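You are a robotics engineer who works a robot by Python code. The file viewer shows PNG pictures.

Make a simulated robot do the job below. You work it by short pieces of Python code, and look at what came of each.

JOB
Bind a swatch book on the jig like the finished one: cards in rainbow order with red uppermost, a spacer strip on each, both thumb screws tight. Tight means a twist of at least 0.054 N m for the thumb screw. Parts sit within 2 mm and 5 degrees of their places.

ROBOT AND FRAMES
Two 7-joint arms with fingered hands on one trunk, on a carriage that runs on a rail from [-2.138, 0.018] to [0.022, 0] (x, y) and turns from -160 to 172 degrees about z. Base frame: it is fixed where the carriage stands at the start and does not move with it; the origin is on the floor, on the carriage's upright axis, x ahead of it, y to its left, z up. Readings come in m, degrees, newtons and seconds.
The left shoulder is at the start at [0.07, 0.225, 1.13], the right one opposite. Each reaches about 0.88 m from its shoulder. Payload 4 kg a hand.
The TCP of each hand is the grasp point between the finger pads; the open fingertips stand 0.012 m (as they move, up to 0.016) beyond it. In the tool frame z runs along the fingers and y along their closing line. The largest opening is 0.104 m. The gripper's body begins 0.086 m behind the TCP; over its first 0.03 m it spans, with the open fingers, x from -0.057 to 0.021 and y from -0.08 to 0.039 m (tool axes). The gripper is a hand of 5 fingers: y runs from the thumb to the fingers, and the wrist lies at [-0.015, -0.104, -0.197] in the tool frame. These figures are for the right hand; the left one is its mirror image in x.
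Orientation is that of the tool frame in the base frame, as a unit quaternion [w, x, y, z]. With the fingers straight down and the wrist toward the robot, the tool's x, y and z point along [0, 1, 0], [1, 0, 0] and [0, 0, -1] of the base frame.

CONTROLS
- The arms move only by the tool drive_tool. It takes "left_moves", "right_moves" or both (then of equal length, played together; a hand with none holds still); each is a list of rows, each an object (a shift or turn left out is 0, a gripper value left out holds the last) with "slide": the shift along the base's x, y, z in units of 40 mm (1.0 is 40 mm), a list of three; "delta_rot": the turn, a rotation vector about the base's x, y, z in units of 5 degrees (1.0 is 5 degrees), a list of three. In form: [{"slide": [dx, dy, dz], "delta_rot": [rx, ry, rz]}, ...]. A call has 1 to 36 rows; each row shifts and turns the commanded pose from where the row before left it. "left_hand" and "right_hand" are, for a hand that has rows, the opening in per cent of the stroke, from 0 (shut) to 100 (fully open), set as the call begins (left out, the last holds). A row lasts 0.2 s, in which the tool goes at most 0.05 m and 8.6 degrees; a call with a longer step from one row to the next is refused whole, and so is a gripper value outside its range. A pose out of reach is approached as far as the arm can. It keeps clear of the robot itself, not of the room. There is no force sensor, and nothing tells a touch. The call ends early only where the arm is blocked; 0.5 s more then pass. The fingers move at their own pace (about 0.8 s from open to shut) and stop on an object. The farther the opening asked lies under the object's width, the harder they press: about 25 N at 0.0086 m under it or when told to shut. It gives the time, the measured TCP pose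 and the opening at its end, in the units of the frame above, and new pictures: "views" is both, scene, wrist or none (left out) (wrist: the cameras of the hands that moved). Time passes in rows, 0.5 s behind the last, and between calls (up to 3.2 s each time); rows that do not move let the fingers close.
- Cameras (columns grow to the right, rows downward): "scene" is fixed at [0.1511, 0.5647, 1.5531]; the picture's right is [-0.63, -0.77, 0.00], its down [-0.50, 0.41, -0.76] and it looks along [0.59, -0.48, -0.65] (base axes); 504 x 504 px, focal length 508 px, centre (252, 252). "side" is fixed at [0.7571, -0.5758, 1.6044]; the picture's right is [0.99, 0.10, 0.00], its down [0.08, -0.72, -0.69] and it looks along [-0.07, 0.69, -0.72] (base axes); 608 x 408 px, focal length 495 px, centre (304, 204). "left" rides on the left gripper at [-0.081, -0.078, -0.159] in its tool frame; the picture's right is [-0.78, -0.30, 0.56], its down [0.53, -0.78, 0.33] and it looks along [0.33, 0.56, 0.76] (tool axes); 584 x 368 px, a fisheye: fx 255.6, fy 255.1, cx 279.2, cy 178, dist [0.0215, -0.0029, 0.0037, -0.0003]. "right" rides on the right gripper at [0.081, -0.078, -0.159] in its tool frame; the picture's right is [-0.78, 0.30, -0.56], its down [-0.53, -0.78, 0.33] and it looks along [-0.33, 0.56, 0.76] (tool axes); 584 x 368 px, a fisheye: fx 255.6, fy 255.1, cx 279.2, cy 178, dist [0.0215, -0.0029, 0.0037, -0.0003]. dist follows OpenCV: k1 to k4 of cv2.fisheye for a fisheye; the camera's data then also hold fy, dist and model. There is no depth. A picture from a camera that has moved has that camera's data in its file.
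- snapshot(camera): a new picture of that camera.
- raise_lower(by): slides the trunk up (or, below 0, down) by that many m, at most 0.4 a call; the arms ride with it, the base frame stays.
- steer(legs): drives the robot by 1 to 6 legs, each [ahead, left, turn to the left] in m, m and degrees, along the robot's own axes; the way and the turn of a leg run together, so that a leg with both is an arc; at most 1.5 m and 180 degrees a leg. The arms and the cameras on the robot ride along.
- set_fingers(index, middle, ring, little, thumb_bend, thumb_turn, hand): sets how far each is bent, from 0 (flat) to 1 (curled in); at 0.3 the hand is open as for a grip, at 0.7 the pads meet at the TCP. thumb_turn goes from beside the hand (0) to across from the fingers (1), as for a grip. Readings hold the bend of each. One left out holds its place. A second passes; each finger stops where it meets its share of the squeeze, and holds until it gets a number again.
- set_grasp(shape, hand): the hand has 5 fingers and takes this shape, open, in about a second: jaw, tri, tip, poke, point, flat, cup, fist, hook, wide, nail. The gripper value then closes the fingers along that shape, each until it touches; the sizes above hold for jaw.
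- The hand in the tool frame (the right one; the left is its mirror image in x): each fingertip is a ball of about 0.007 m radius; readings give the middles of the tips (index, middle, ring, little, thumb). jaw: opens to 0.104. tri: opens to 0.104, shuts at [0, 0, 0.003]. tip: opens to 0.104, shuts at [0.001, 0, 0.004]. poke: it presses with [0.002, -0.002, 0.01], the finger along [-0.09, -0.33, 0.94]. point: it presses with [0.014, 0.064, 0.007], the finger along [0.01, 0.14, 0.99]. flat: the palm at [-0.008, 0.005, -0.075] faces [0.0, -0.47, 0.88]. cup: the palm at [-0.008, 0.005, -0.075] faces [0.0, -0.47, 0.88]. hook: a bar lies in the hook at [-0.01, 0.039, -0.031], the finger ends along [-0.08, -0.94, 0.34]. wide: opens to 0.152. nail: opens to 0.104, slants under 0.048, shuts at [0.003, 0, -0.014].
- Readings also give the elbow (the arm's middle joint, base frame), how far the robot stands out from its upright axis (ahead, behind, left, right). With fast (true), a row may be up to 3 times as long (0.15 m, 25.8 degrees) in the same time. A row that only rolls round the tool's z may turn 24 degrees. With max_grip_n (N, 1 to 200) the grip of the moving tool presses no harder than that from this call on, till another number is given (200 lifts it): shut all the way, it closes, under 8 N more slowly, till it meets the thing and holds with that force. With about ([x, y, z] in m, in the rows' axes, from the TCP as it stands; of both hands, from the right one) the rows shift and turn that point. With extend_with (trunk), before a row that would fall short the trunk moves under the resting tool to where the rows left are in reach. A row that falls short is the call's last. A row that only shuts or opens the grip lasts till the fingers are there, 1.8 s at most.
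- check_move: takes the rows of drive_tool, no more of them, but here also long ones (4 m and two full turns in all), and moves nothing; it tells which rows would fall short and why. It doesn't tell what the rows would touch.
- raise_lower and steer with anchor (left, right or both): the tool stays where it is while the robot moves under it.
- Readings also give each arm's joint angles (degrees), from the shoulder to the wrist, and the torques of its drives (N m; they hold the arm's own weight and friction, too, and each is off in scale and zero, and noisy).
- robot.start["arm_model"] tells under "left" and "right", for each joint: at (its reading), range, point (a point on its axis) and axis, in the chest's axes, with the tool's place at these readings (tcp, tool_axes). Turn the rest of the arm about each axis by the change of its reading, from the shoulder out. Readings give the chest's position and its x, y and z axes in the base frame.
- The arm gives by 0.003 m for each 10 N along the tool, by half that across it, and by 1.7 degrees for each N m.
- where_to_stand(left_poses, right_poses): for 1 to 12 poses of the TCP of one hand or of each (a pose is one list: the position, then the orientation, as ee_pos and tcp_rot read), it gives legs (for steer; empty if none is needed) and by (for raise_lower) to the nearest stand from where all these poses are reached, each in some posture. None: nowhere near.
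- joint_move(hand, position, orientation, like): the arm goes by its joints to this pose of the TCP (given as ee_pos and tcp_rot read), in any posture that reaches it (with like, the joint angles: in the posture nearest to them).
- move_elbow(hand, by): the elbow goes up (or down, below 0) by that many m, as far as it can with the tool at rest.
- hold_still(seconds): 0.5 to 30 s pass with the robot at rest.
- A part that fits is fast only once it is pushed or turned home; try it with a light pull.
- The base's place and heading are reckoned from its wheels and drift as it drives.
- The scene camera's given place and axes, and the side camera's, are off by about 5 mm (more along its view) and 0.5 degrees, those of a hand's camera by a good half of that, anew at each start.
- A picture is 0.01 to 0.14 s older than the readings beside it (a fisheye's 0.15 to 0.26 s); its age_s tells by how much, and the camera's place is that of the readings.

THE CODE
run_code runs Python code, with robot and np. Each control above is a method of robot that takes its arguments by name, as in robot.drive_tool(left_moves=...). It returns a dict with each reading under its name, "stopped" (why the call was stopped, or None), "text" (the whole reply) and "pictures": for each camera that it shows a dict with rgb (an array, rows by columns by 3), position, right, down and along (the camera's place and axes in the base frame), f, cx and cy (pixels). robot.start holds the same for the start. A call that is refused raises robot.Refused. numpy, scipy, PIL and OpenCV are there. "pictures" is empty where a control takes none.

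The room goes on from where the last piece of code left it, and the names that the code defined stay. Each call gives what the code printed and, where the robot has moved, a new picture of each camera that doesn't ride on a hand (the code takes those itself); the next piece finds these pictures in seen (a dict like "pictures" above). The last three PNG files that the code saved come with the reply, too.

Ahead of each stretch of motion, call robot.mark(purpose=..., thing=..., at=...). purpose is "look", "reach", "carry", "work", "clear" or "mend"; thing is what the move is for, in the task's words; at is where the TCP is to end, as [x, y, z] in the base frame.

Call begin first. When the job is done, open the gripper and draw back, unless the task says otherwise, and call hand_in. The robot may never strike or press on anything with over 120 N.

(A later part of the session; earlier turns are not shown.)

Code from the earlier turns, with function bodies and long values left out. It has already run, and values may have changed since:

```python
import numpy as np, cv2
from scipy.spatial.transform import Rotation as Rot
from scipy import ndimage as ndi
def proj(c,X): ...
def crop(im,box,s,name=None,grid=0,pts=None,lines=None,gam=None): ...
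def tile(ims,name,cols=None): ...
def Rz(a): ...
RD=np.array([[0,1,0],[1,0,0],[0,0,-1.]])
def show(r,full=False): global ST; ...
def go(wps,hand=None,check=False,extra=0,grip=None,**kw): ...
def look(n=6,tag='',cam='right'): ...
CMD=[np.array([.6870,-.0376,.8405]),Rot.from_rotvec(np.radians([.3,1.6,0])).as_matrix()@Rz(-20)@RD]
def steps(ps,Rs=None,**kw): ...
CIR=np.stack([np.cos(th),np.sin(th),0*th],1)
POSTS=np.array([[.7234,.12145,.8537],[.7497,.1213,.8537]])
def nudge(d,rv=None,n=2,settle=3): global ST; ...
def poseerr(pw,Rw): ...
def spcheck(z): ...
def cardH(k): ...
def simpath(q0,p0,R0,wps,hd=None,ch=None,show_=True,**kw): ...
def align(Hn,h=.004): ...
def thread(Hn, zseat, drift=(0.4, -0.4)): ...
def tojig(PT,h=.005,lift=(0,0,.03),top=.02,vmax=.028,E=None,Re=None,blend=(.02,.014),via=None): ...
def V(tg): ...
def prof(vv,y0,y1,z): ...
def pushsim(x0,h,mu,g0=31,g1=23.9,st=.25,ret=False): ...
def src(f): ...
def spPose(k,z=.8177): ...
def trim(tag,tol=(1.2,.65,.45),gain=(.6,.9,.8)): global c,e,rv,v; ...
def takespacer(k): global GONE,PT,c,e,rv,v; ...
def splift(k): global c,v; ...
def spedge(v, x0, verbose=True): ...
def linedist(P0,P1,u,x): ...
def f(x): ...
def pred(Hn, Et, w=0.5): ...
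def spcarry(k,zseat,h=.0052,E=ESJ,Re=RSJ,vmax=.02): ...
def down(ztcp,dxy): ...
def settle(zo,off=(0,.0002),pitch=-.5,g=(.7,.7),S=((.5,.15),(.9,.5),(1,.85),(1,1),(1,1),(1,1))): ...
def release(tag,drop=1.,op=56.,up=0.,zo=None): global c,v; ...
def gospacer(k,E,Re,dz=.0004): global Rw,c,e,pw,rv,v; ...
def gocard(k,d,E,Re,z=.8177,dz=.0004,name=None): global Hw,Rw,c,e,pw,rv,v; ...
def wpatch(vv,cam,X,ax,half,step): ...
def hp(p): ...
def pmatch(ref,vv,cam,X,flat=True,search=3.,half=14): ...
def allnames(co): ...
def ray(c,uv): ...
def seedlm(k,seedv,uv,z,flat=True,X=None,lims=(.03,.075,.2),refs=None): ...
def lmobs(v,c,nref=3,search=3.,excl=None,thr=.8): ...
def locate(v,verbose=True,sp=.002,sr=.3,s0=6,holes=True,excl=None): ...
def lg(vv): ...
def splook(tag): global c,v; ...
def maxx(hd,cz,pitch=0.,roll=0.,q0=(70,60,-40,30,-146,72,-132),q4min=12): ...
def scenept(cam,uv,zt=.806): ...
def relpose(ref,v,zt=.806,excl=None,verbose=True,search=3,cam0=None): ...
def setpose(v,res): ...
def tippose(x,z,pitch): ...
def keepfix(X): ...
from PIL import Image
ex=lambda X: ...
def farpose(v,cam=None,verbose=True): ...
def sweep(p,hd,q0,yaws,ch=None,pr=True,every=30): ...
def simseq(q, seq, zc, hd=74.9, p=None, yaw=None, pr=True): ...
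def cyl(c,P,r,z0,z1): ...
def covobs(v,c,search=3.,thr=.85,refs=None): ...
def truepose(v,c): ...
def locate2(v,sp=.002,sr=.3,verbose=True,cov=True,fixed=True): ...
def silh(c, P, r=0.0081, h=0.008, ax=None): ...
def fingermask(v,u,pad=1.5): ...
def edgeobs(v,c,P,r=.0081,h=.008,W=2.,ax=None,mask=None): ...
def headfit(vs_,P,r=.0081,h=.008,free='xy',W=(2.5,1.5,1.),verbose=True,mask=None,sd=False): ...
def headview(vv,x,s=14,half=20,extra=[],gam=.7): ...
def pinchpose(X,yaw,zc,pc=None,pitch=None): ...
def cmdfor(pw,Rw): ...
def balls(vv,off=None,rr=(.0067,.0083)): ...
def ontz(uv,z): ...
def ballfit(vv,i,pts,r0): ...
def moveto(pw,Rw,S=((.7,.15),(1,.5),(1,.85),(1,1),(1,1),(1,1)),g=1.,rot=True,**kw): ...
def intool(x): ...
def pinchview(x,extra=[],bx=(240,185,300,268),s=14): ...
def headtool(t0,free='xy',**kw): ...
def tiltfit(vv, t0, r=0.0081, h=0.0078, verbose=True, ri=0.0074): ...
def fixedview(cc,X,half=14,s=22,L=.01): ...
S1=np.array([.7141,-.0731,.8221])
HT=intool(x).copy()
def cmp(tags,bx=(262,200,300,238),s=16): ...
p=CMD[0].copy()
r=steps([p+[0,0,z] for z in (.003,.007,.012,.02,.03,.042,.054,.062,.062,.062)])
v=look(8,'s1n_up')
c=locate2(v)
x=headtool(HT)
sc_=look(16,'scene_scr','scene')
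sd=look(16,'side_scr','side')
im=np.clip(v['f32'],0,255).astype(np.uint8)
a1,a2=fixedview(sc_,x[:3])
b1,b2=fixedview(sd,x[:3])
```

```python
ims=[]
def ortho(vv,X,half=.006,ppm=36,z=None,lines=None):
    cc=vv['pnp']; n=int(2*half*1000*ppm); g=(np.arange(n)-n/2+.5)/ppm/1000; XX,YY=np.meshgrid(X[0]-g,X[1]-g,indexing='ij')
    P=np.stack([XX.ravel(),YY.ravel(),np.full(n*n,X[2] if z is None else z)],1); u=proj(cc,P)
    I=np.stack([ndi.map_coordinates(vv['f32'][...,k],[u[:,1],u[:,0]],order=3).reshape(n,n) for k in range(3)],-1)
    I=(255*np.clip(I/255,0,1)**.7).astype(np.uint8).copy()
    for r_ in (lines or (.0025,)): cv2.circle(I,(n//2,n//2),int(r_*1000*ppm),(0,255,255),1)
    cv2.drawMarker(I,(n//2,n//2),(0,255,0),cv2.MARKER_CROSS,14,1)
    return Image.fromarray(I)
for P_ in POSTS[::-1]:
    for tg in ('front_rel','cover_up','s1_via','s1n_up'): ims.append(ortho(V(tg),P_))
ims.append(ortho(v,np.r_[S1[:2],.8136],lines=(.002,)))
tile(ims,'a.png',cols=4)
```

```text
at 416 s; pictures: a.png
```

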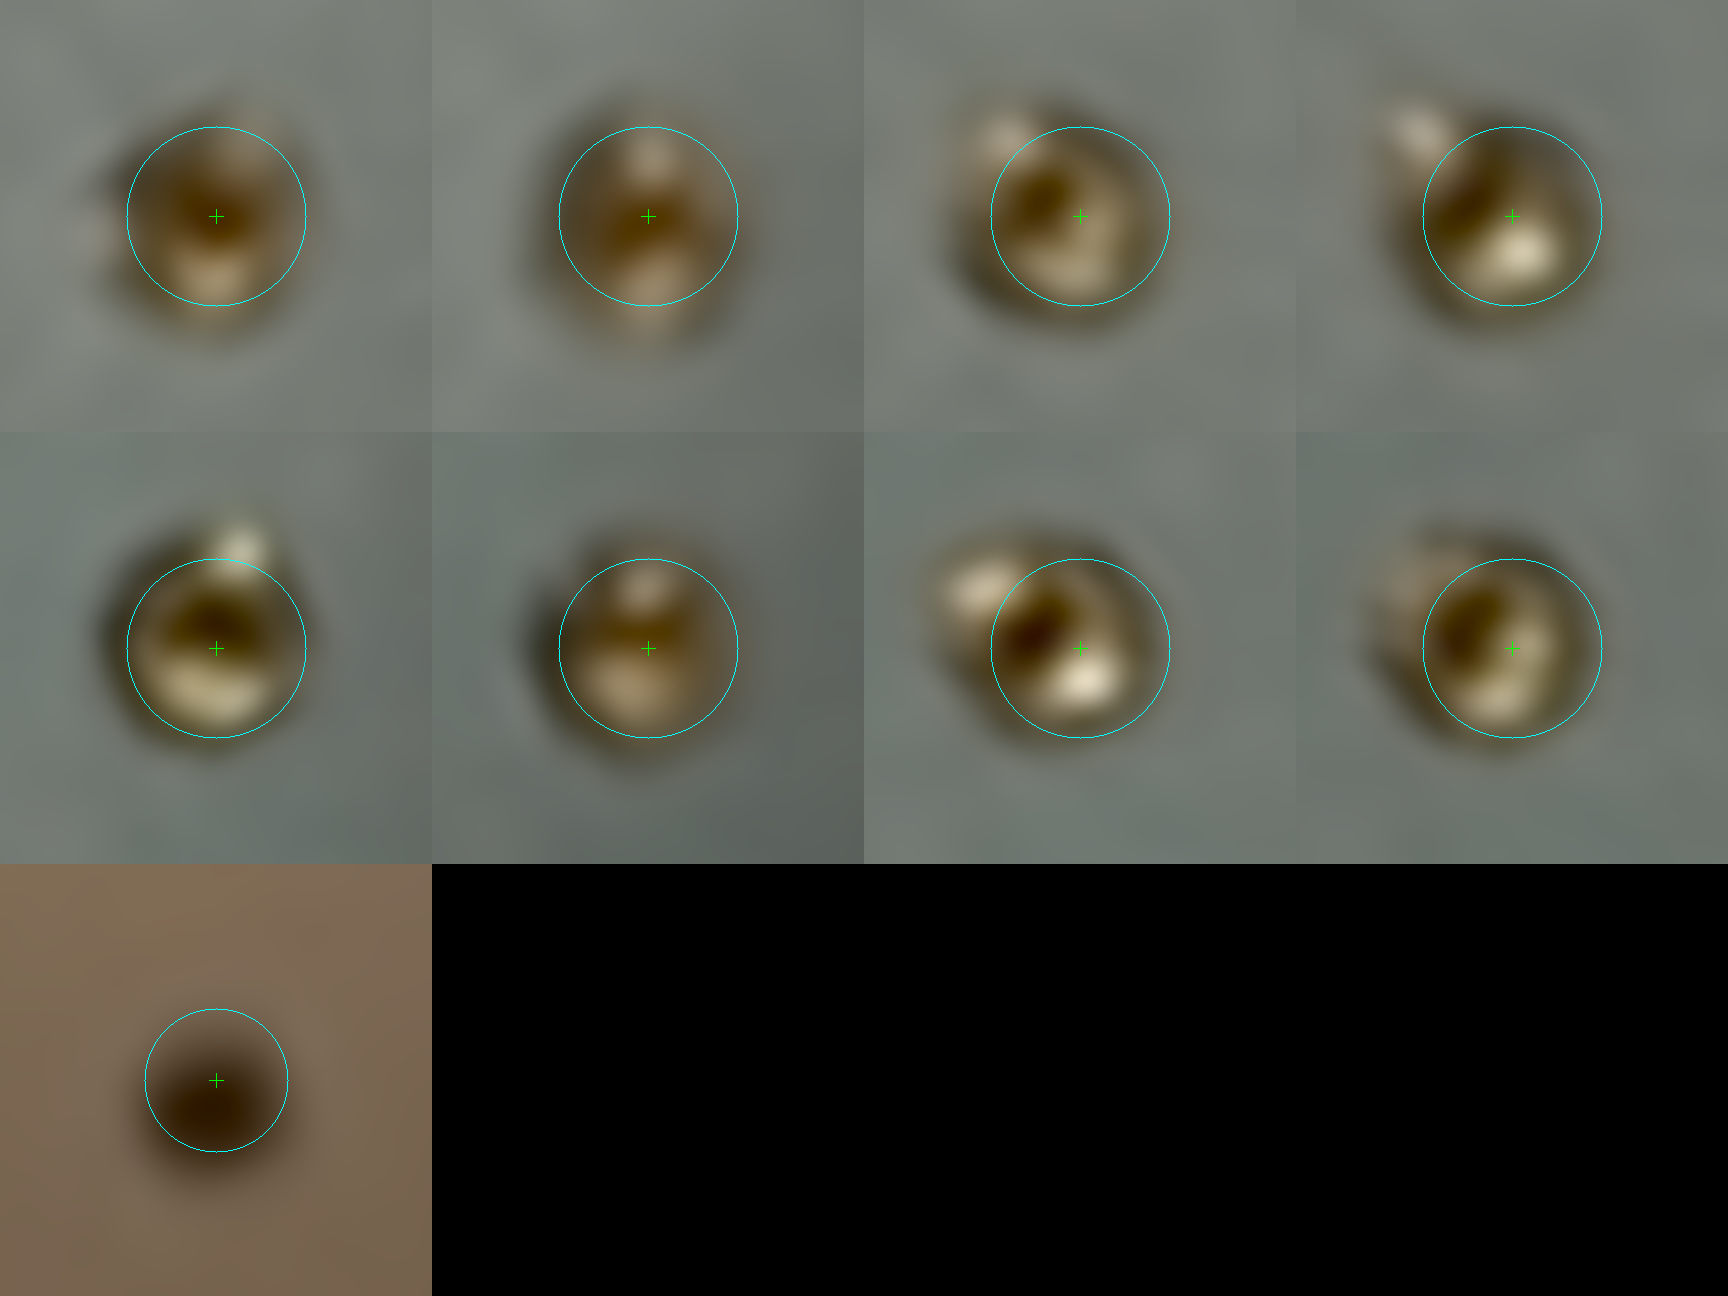

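```python
PB=np.array([.7492,.1214,.8547]); PA=np.array([.7231,.1217,.8547])
HT=np.array([.0032,.0011,-.01535])
Rrel=v['Rtrue'].copy(); TILT=Rz(5.2)@V('s1n_grip')['Rtrue']   # tool pose at yaw 0 in which the screw stands upright
print(np.degrees(Rot.from_matrix(TILT@RD.T).as_rotvec()).round(2))
def screwpose(P,yaw,ztop,ht=None):
    R=Rz(yaw)@TILT; return np.r_[P[:2],ztop]-R@(HT if ht is None else ht),R
pw,Rw=screwpose(PB,10,.8725); pn,Rn=cmdfor(pw,Rw); pn+=[0,0,-.0003]
wps=[(CMD[0]+[.003,.02,.004],None),(pn+[0,-.01,.018],Rn),(pn+[0,0,.008],Rn),(pn,Rn)]
o=simpath(ST['right_joint angles'],CMD[0],CMD[1],wps,show_=False,vmax=.025,blend=.008); print(o[-1][0].round(0))
ck=go(wps,check=True,vmax=.025,blend=.008); assert 'every row is in reach' in ck['text']
r=go(wps,vmax=.025,blend=.008,extra=3)
v=look(8,'s1_over'); c=locate2(v); print(v['lm'],v['cl']); poseerr(pw,Rw)
x=headtool(HT); print('head-post',((x[:3]-PB)*1e3).round(2))
im=np.clip(v['f32'],0,255).astype(np.uint8)
tile([crop(im,(245,190,305,265),14,grid=5,gam=.65),crop(im,(245,190,305,265),14,grid=5,gam=.65,lines=cyl(c,x,.008,x[2]-.0078,x[2])+[proj(c,P_+CIR*.0025) for P_ in (PA,PB)])],'a.png')
```

```text
[-0.15 -0.    0.03]
[  72.  109. -106.  106. -140.   47.  -88.]
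11 every row is in reach
right fingertips at the last pose, as now bent (base frame): [[0.76, 0.122, 0.872], [0.747, 0.108, 0.915], [0.748, 0.091, 0.922], [0.749, 0.079, 0.927], [0.734, 0.116, 0.873]]
t 419.2 stopped None tcp [0.7471, 0.1175, 0.8576] rotv [-0.16 -0.16 10.14] w 0.0113 nail
  q [69.6, 109.3, -103.9, 107.1, -140.0, 47.9, -87.7] elbow [0.5485, -0.1624, 1.2327] chest [0.0216, -0.0006, 1.2056] base [0.0221, -0.0005, 74.9]
  bend [0.74, 0.99, 1.0, 1.0, 0.5, 1.0] tips [[0.0027, 0.0118, -0.0143], [-0.0075, -0.0029, -0.0567], [-0.0249, -0.0048, -0.0638], [-0.0373, -0.006, -0.0688], [0.0037, -0.0153, -0.0153]]
  tq [-0.31, 4.58, 9.68, 2.37, -0.72, 0.21, -0.07]
  rows 14 err mm [-2.   1.8 -1.1] deg [-0.05 -0.02  0.02]
pnp n 15 d mm [-0.38  0.54 -1.48] deg [ 0.    0.06 -0.03] rms 0.27
true tcp [0.7474 0.1174 0.8565] true-cmd [-1.69  1.71 -2.23] [0.1  0.19 0.05] holes 3 lm 12 cover 0
{'r1': [0.1, -0.04], 'r2': [0.05, -0.06], 'r3': [0.02, -0.02], 'f4': [-0.08, -0.06], 't1': [-0.02, -0.01], 's1': [0.05, 0.1], 's2': [0.4, 0.38], 's3': [-0.19, 0.01], 's4': [-0.04, -0.02], 'g1': [-0.08, -0.04], 'fl1': [0.05, 0.01], 'fl2': [0.07, 0.07]} {}
pose err mm [-1.31 -0.65 -0.7 ] deg [0.14 0.07 0.13]
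head [748.27 120.37 871.81   8.     7.8 ] n [33] rms 0.28
head top in tool [  2.8    1.4  -15.35] off pinch [ 0.7  -0.6  -8.85]
head-post [-0.93 -1.03 17.11]
at 419 s; pictures: scene, side, a.png
```

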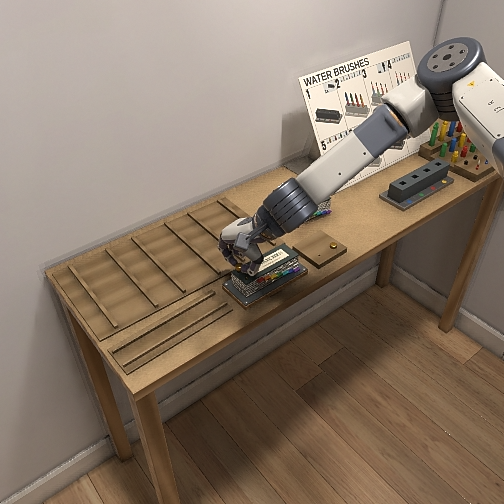

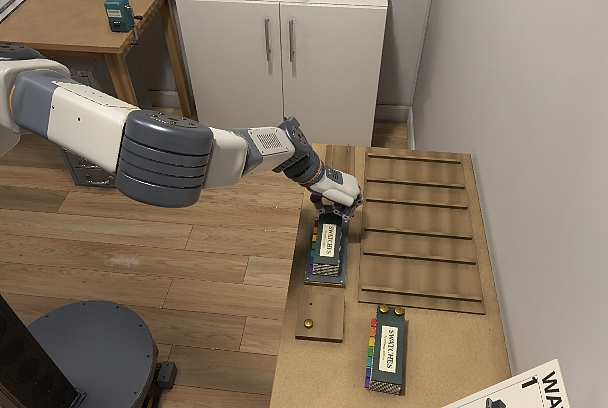

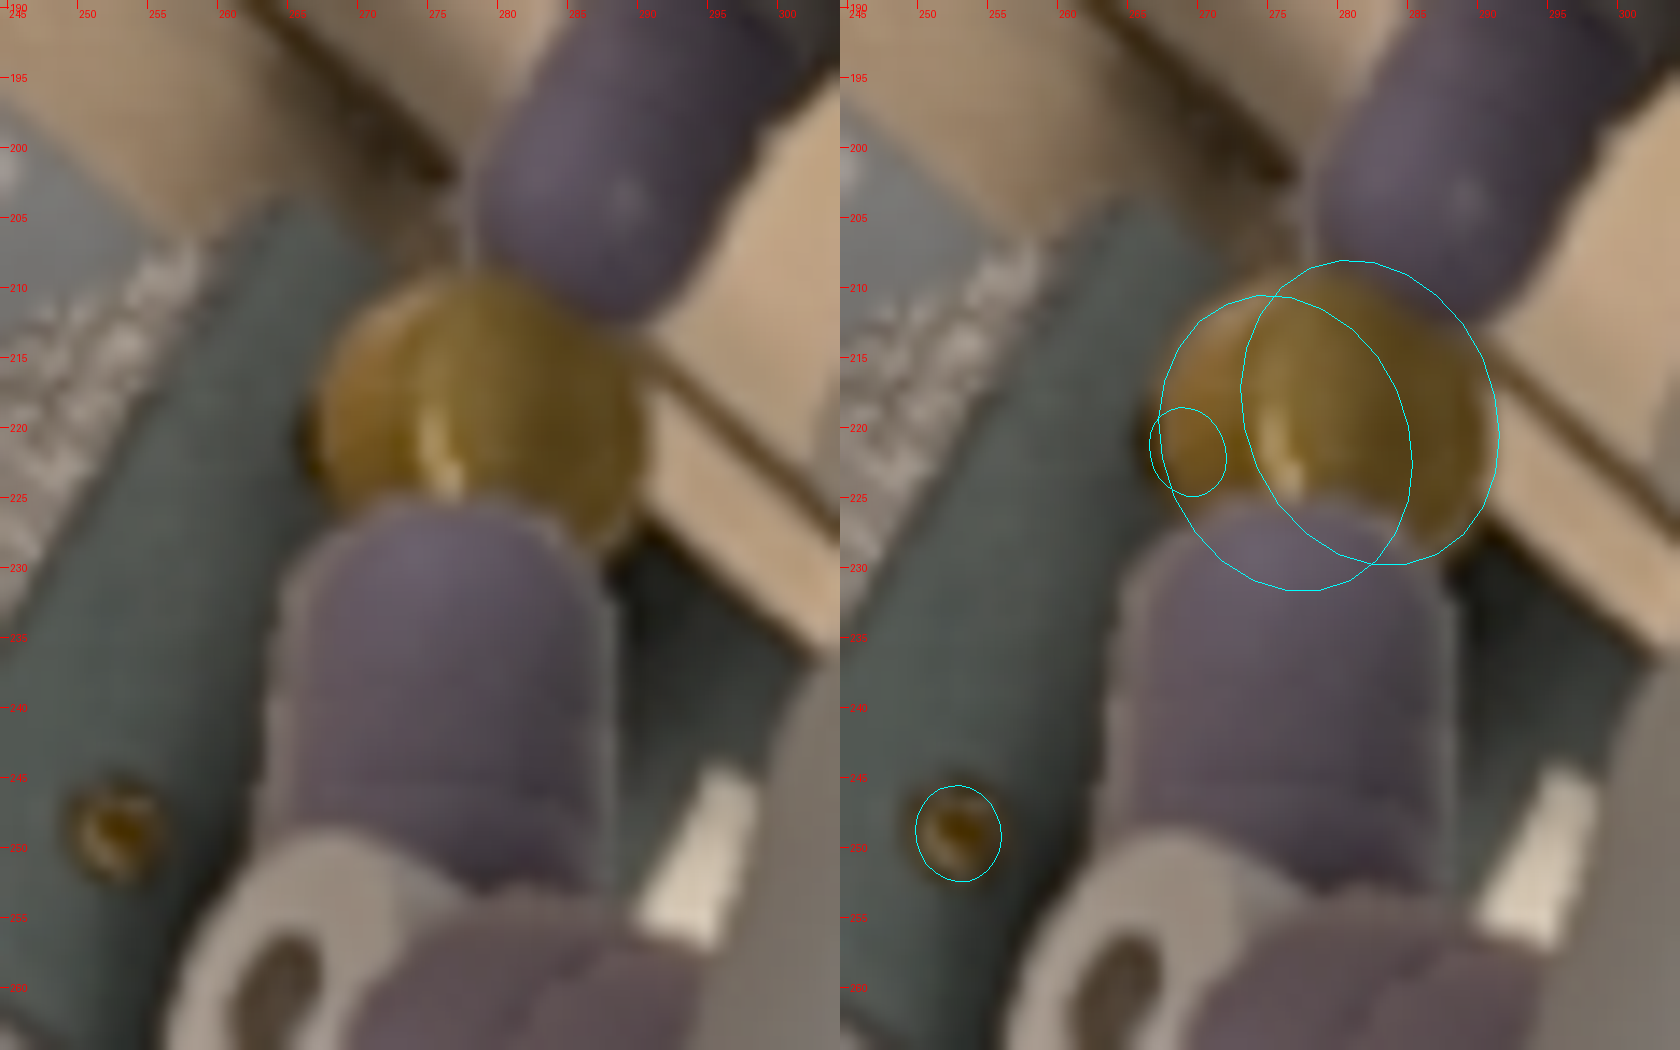

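```python
HT=np.array([.00305,.0013,-.01535])
def screwlook(tag,P,n=8,view=True,bx=(245,190,305,265),fixed=True):
    global v,c
    v=look(n,tag); c=locate2(v,fixed=fixed)
    X=v['ptrue']+v['Rtrue']@HT; x=headfit([v],X,r=.0079,h=.0078,free='xy',verbose=False); t=v['Rtrue'].T@(x[:3]-v['ptrue'])
    print('head in tool',(t*1e3).round(2),'head-post',((x[:3]-P)*1e3).round(2),'nominal',((X-P)*1e3).round(2))
    if view:
        im=np.clip(v['f32'],0,255).astype(np.uint8)
        tile([crop(im,bx,14,grid=5,gam=.65),crop(im,bx,14,grid=5,gam=.65,lines=cyl(c,x,.0079,x[2]-.0078,x[2])+[proj(c,P_+CIR*.0025) for P_ in (PA,PB)])],'a.png')
    return x
pw,Rw=screwpose(PB,10,.8693)
r=moveto(pw,Rw,S=((.7,.3),(1,.7),(1,1),(1,1),(1,1)),rot=False)
x=screwlook('s1_near',PB)
```

```text
move [ 1.09  0.77 -2.5 ] [-0. -0. -0.]
t 420.3 stopped None tcp [0.75, 0.1163, 0.8556] rotv [-0.16 -0.16 10.14] w 0.0113 nail
  q [69.5, 109.0, -104.1, 106.5, -140.0, 47.4, -87.7] elbow [0.5494, -0.1648, 1.2326] chest [0.0216, -0.0007, 1.2056] base [0.0221, -0.0005, 74.9]
  bend [0.74, 0.99, 1.0, 1.0, 0.5, 1.0] tips [[0.0027, 0.0118, -0.0143], [-0.0075, -0.0029, -0.0567], [-0.0249, -0.0048, -0.0638], [-0.0373, -0.006, -0.0688], [0.0037, -0.0153, -0.0153]]
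  tq [-0.52, 4.46, 9.45, 2.36, -0.81, 0.19, 0.0]
err [-0.2 -0.1 -0.6]
pnp n 15 d mm [-0.28  0.08 -1.93] deg [ 0.    0.09 -0.06] rms 0.35
true tcp [0.7497 0.117  0.8546] true-cmd [-0.45  0.55 -1.55] [0.07 0.13 0.  ] holes 3 lm 12 cover 0
head in tool [  2.97   1.29 -15.35] head-post [ 1.24 -1.27 15.28] nominal [ 1.23 -1.2  15.28]
at 420 s; pictures: scene, side, a.png
```

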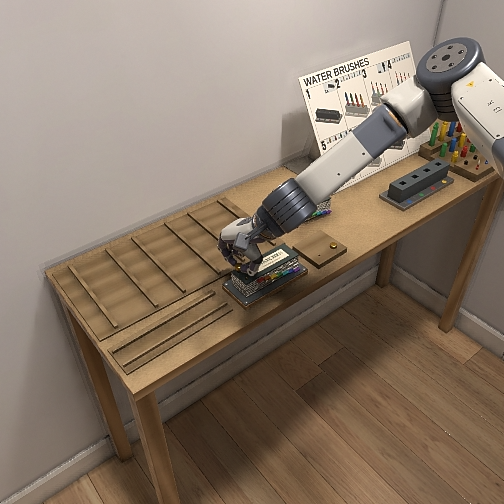

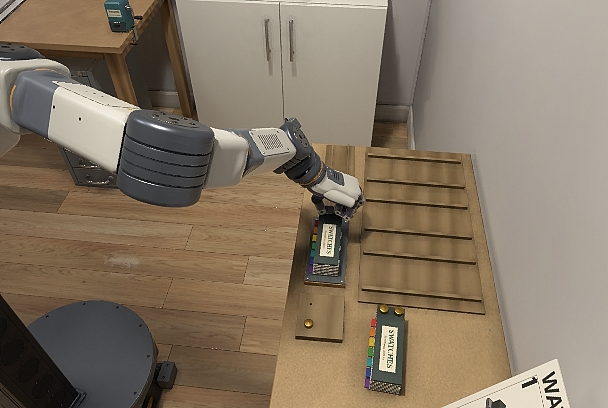

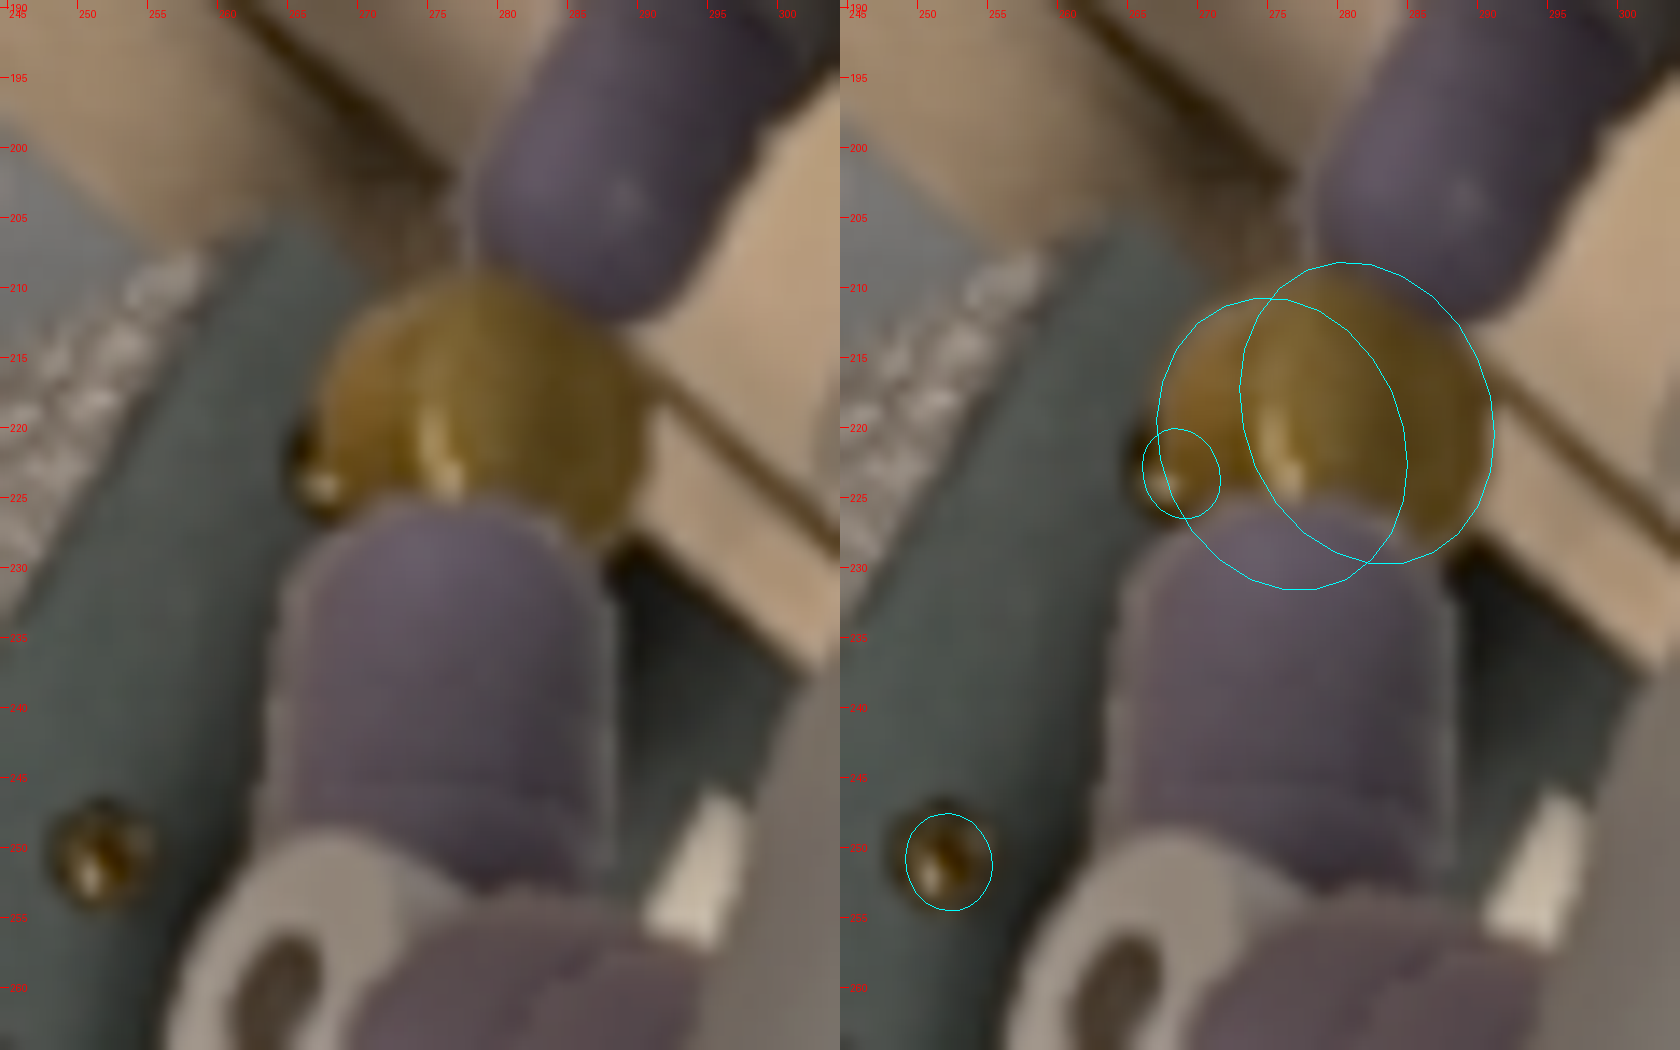

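```python
PB=np.array([.7492,.12155,.8547]); PA=np.array([.7231,.12185,.8547])
pw,Rw=screwpose(PB,10,.8690)
r=moveto(pw,Rw,S=((.6,.3),(1,.7),(1,1),(1,1),(1,1)),rot=False)
x=screwlook('s1_near2',PB)
```

```text
move [-1.24  1.31 -0.98] [-0. -0. -0.]
t 421.4 stopped None tcp [0.7481, 0.1182, 0.854] rotv [-0.16 -0.16 10.14] w 0.0107 nail
  q [69.5, 108.7, -104.2, 106.5, -140.2, 47.6, -87.3] elbow [0.5516, -0.1607, 1.2324] chest [0.0216, -0.0007, 1.2056] base [0.0221, -0.0005, 74.9]
  bend [0.74, 0.99, 1.0, 1.0, 0.5, 1.0] tips [[0.0027, 0.0118, -0.0143], [-0.0075, -0.0029, -0.0567], [-0.0249, -0.0048, -0.0638], [-0.0373, -0.006, -0.0688], [0.0031, -0.0153, -0.0158]]
  tq [-0.04, 4.07, 9.44, 1.57, -0.72, 0.19, 0.01]
err [-0.8  0.5 -1.2]
pnp n 16 d mm [-0.45  0.01 -1.4 ] deg [0.05 0.12 0.03] rms 0.32
true tcp [0.7491 0.1189 0.8532] true-cmd [ 0.19  1.19 -2.04] [0.13 0.15 0.11] holes 3 lm 13 cover 0
head in tool [  2.81   1.24 -15.35] head-post [ 0.62  0.36 13.82] nominal [ 0.63  0.6  13.82]
at 421 s; pictures: scene, side, a.png
```

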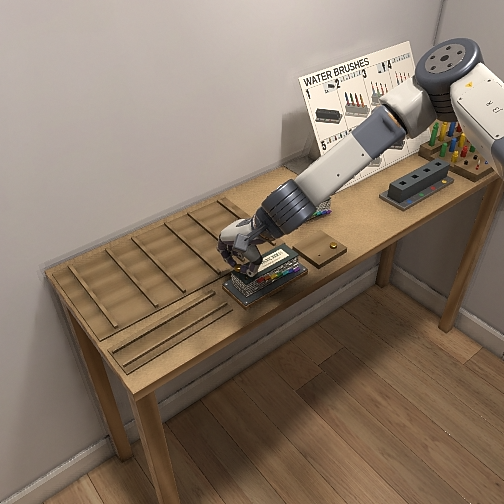

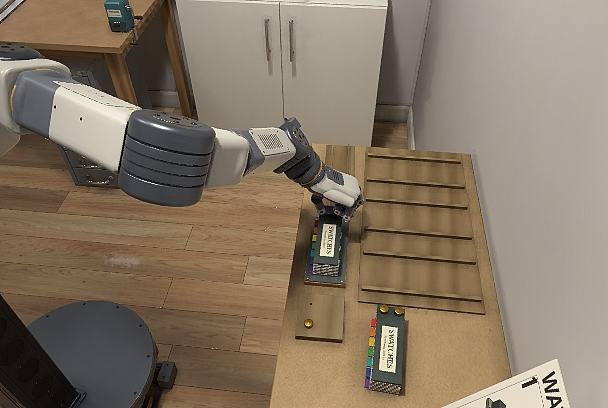

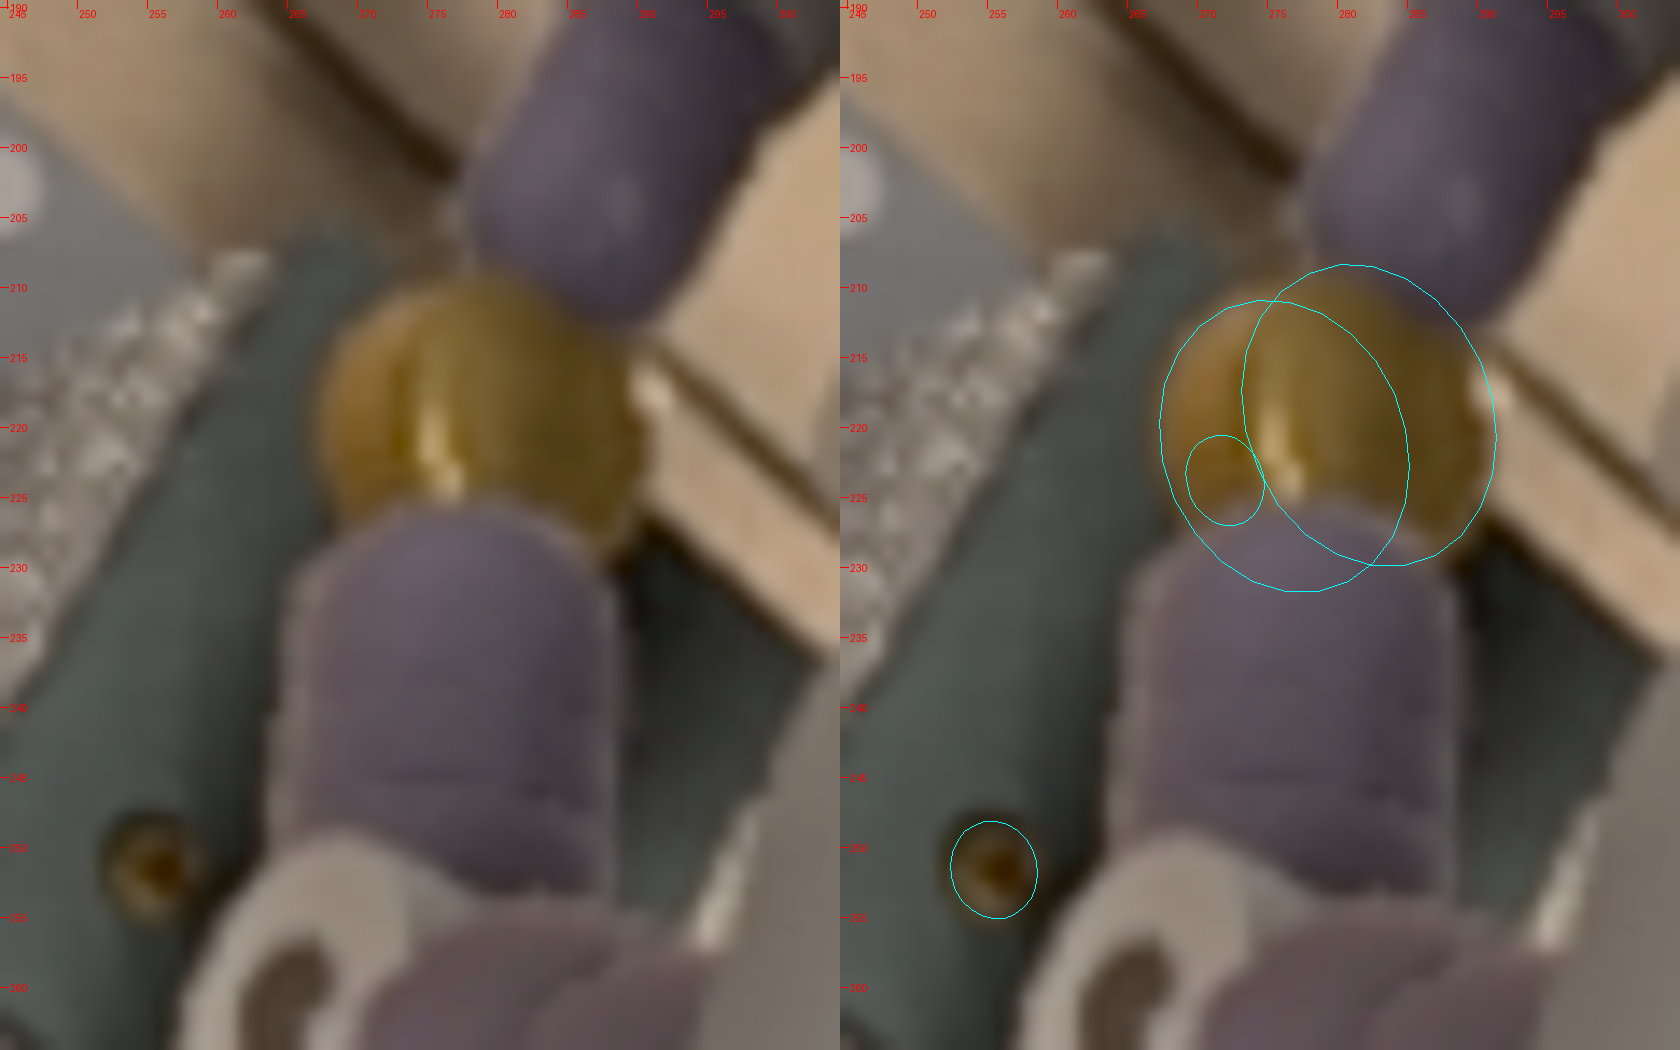

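```python
p=CMD[0].copy(); d=np.array([-.45,-.1,-1.6])/1e3
r=steps([p+d*[.8,.8,.3],p+d*[1,1,.7],p+d,p+d,p+d])
x=screwlook('s1_in1',PB)
```

```text
t 422.5 stopped None tcp [0.7469, 0.1173, 0.854] rotv [-0.08 -0.08 10.14] w 0.0107 nail
  q [69.4, 108.7, -104.4, 106.6, -140.5, 47.5, -87.0] elbow [0.5516, -0.1607, 1.2324] chest [0.0214, -0.0007, 1.2056] base [0.0221, -0.0005, 74.9]
  bend [0.74, 0.99, 1.0, 1.0, 0.5, 1.0] tips [[0.0027, 0.0118, -0.0143], [-0.0075, -0.0029, -0.0567], [-0.0249, -0.0048, -0.0638], [-0.0373, -0.006, -0.0688], [0.0031, -0.0153, -0.0158]]
  tq [-0.21, 3.64, 8.62, 1.68, -0.56, 0.21, 0.0]
err [-1.6 -0.3  0.4]
pnp n 16 d mm [ 0.2  -0.12 -0.77] deg [ 0.06  0.06 -0.  ] rms 0.3
true tcp [0.7479 0.1183 0.8527] true-cmd [-0.59  0.62 -0.94] [0.11 0.12 0.05] holes 3 lm 13 cover 0
head in tool [  2.61   1.15 -15.35] head-post [-0.67 -0.53 13.32] nominal [-0.6  -0.07 13.32]
at 423 s; pictures: scene, side, a.png
```

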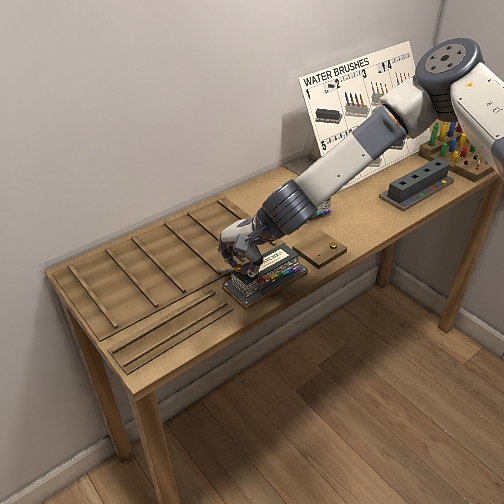

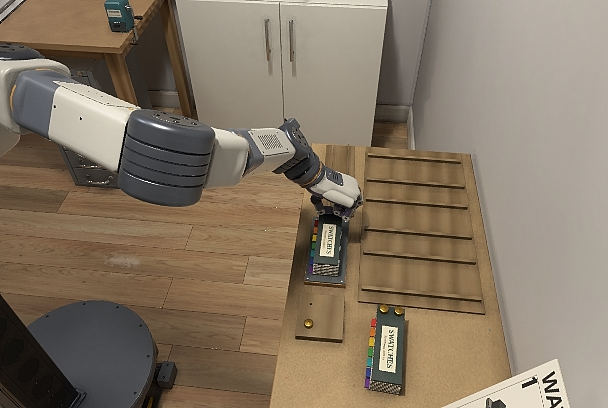

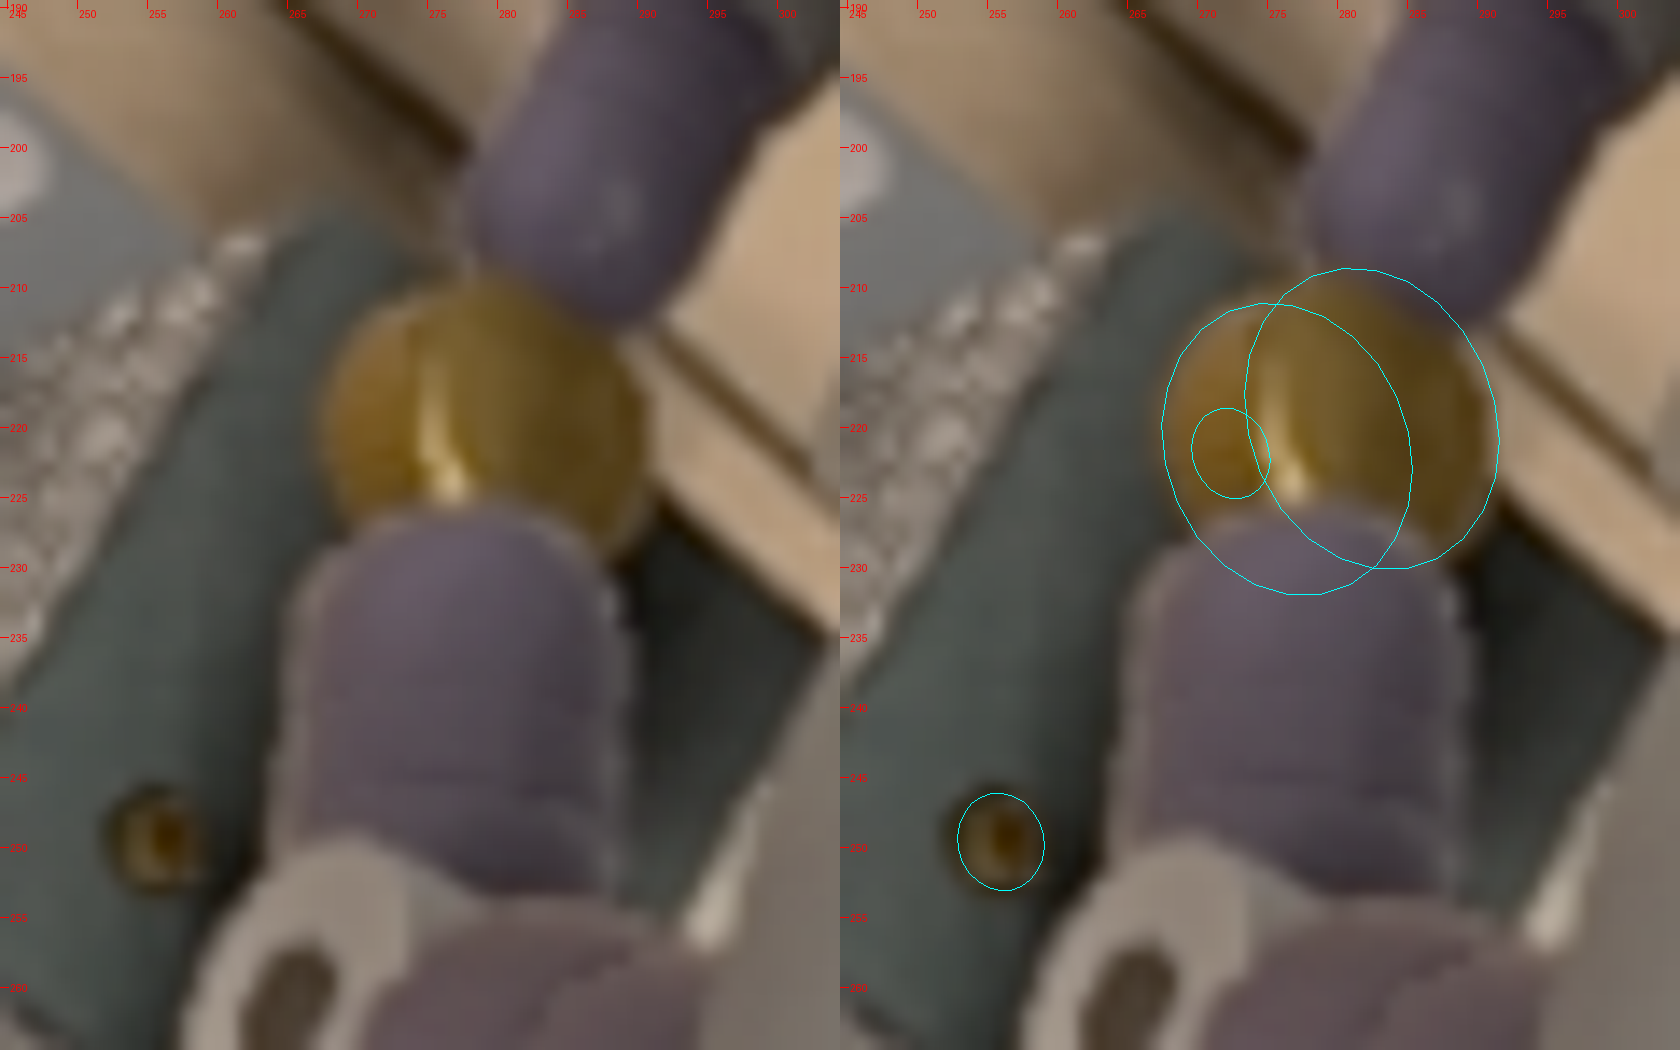

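```python
TOF2=np.array([-.00065,.00195,0]); HT=np.array([.00285,.0012,-.01535])
def cmdhead(): return CMD[0]+CMD[1]@(HT-TOF2)
def cmdyaw(): M=CMD[1]@RD.T; return np.degrees(np.arctan2(M[1,0],M[0,0]))
def twist(dy,d=(0,0,0),rate=7.5,rest=3,dfun=None,pre=0,**kw):
    h=HT-TOF2; c0=cmdhead(); R0=CMD[1].copy(); n=int(np.ceil(abs(dy)/rate))+1; w=np.ones(n); w[0]=w[-1]=.5; S=np.cumsum(w)/w.sum(); S=np.r_[np.zeros(pre),S,np.ones(rest)]
    Rs=[Rz(dy*s)@R0 for s in S]; ps=[c0+np.array(d)/1e3*s+(dfun(s) if dfun else 0)-R_@h for s,R_ in zip(S,Rs)]
    return steps(ps,Rs=Rs,**kw)
CAL=[]
def cal():
    X=v['ptrue']+v['Rtrue']@HT; e=(X-cmdhead())*1e3; rv=np.degrees(Rot.from_matrix(v['Rtrue']@CMD[1].T).as_rotvec()); rd=(np.array(ST['right_ee_pos'])-CMD[0])*1e3
    CAL.append((v['tag'],cmdyaw(),e,rv,rd)); print('yaw %.1f'%cmdyaw(),'true-cmd at head',e.round(2),'reading-cmd',rd.round(1))
cal()
robot.mark(purpose='work',thing='first thumb screw',at=[float(a) for a in CMD[0]])
r=twist(-45,(.3,.1,-.1))
x=screwlook('s1_t45',PB); cal(); print(v['lm'],v['cl'])
Image.fromarray(np.clip(v['f32'],0,255).astype(np.uint8)).resize((1168,736),Image.BICUBIC).save('b.png')
```

```text
yaw 10.1 true-cmd at head [ 1.47  0.29 -0.93] reading-cmd [-1.6 -0.3  0.4]
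t 425.1 stopped None tcp [0.7456, 0.1176, 0.8546] rotv [ -0.16  -0.16 -34.46] w 0.0108 nail
  q [70.7, 97.4, -100.6, 101.0, -127.9, 79.5, -54.1] elbow [0.5772, -0.1058, 1.2103] chest [0.0214, -0.0007, 1.2055] base [0.0221, -0.0005, 74.9]
  bend [0.74, 0.99, 1.0, 1.0, 0.5, 1.0] tips [[0.0027, 0.0118, -0.0143], [-0.0075, -0.0029, -0.0567], [-0.0249, -0.0048, -0.0638], [-0.0373, -0.006, -0.0688], [0.0031, -0.0153, -0.0158]]
  tq [2.31, 4.11, 8.95, 1.6, -0.76, 0.47, -0.05]
err [-0.4 -0.1  1.1]
pnp n 3 d mm [ 0.39  0.93 -0.74] deg [ 0.13 -0.02 -0.15] rms 0.09
true tcp [0.7459 0.1197 0.8526] true-cmd [-0.05  1.94 -0.94] [ 0.37 -0.18  0.19] holes 1 lm 2 cover 0
head in tool [  2.39   1.02 -15.35] head-post [-1.12 -0.54 13.23] nominal [-0.7  -0.27 13.23]
yaw -34.9 true-cmd at head [ 1.13  0.2  -0.92] reading-cmd [-0.4 -0.1  1.1]
{'r2': [-0.03, 0.04], 'r3': [0.03, -0.02]} {}
at 425 s; pictures: scene, side, a.png, b.png
```

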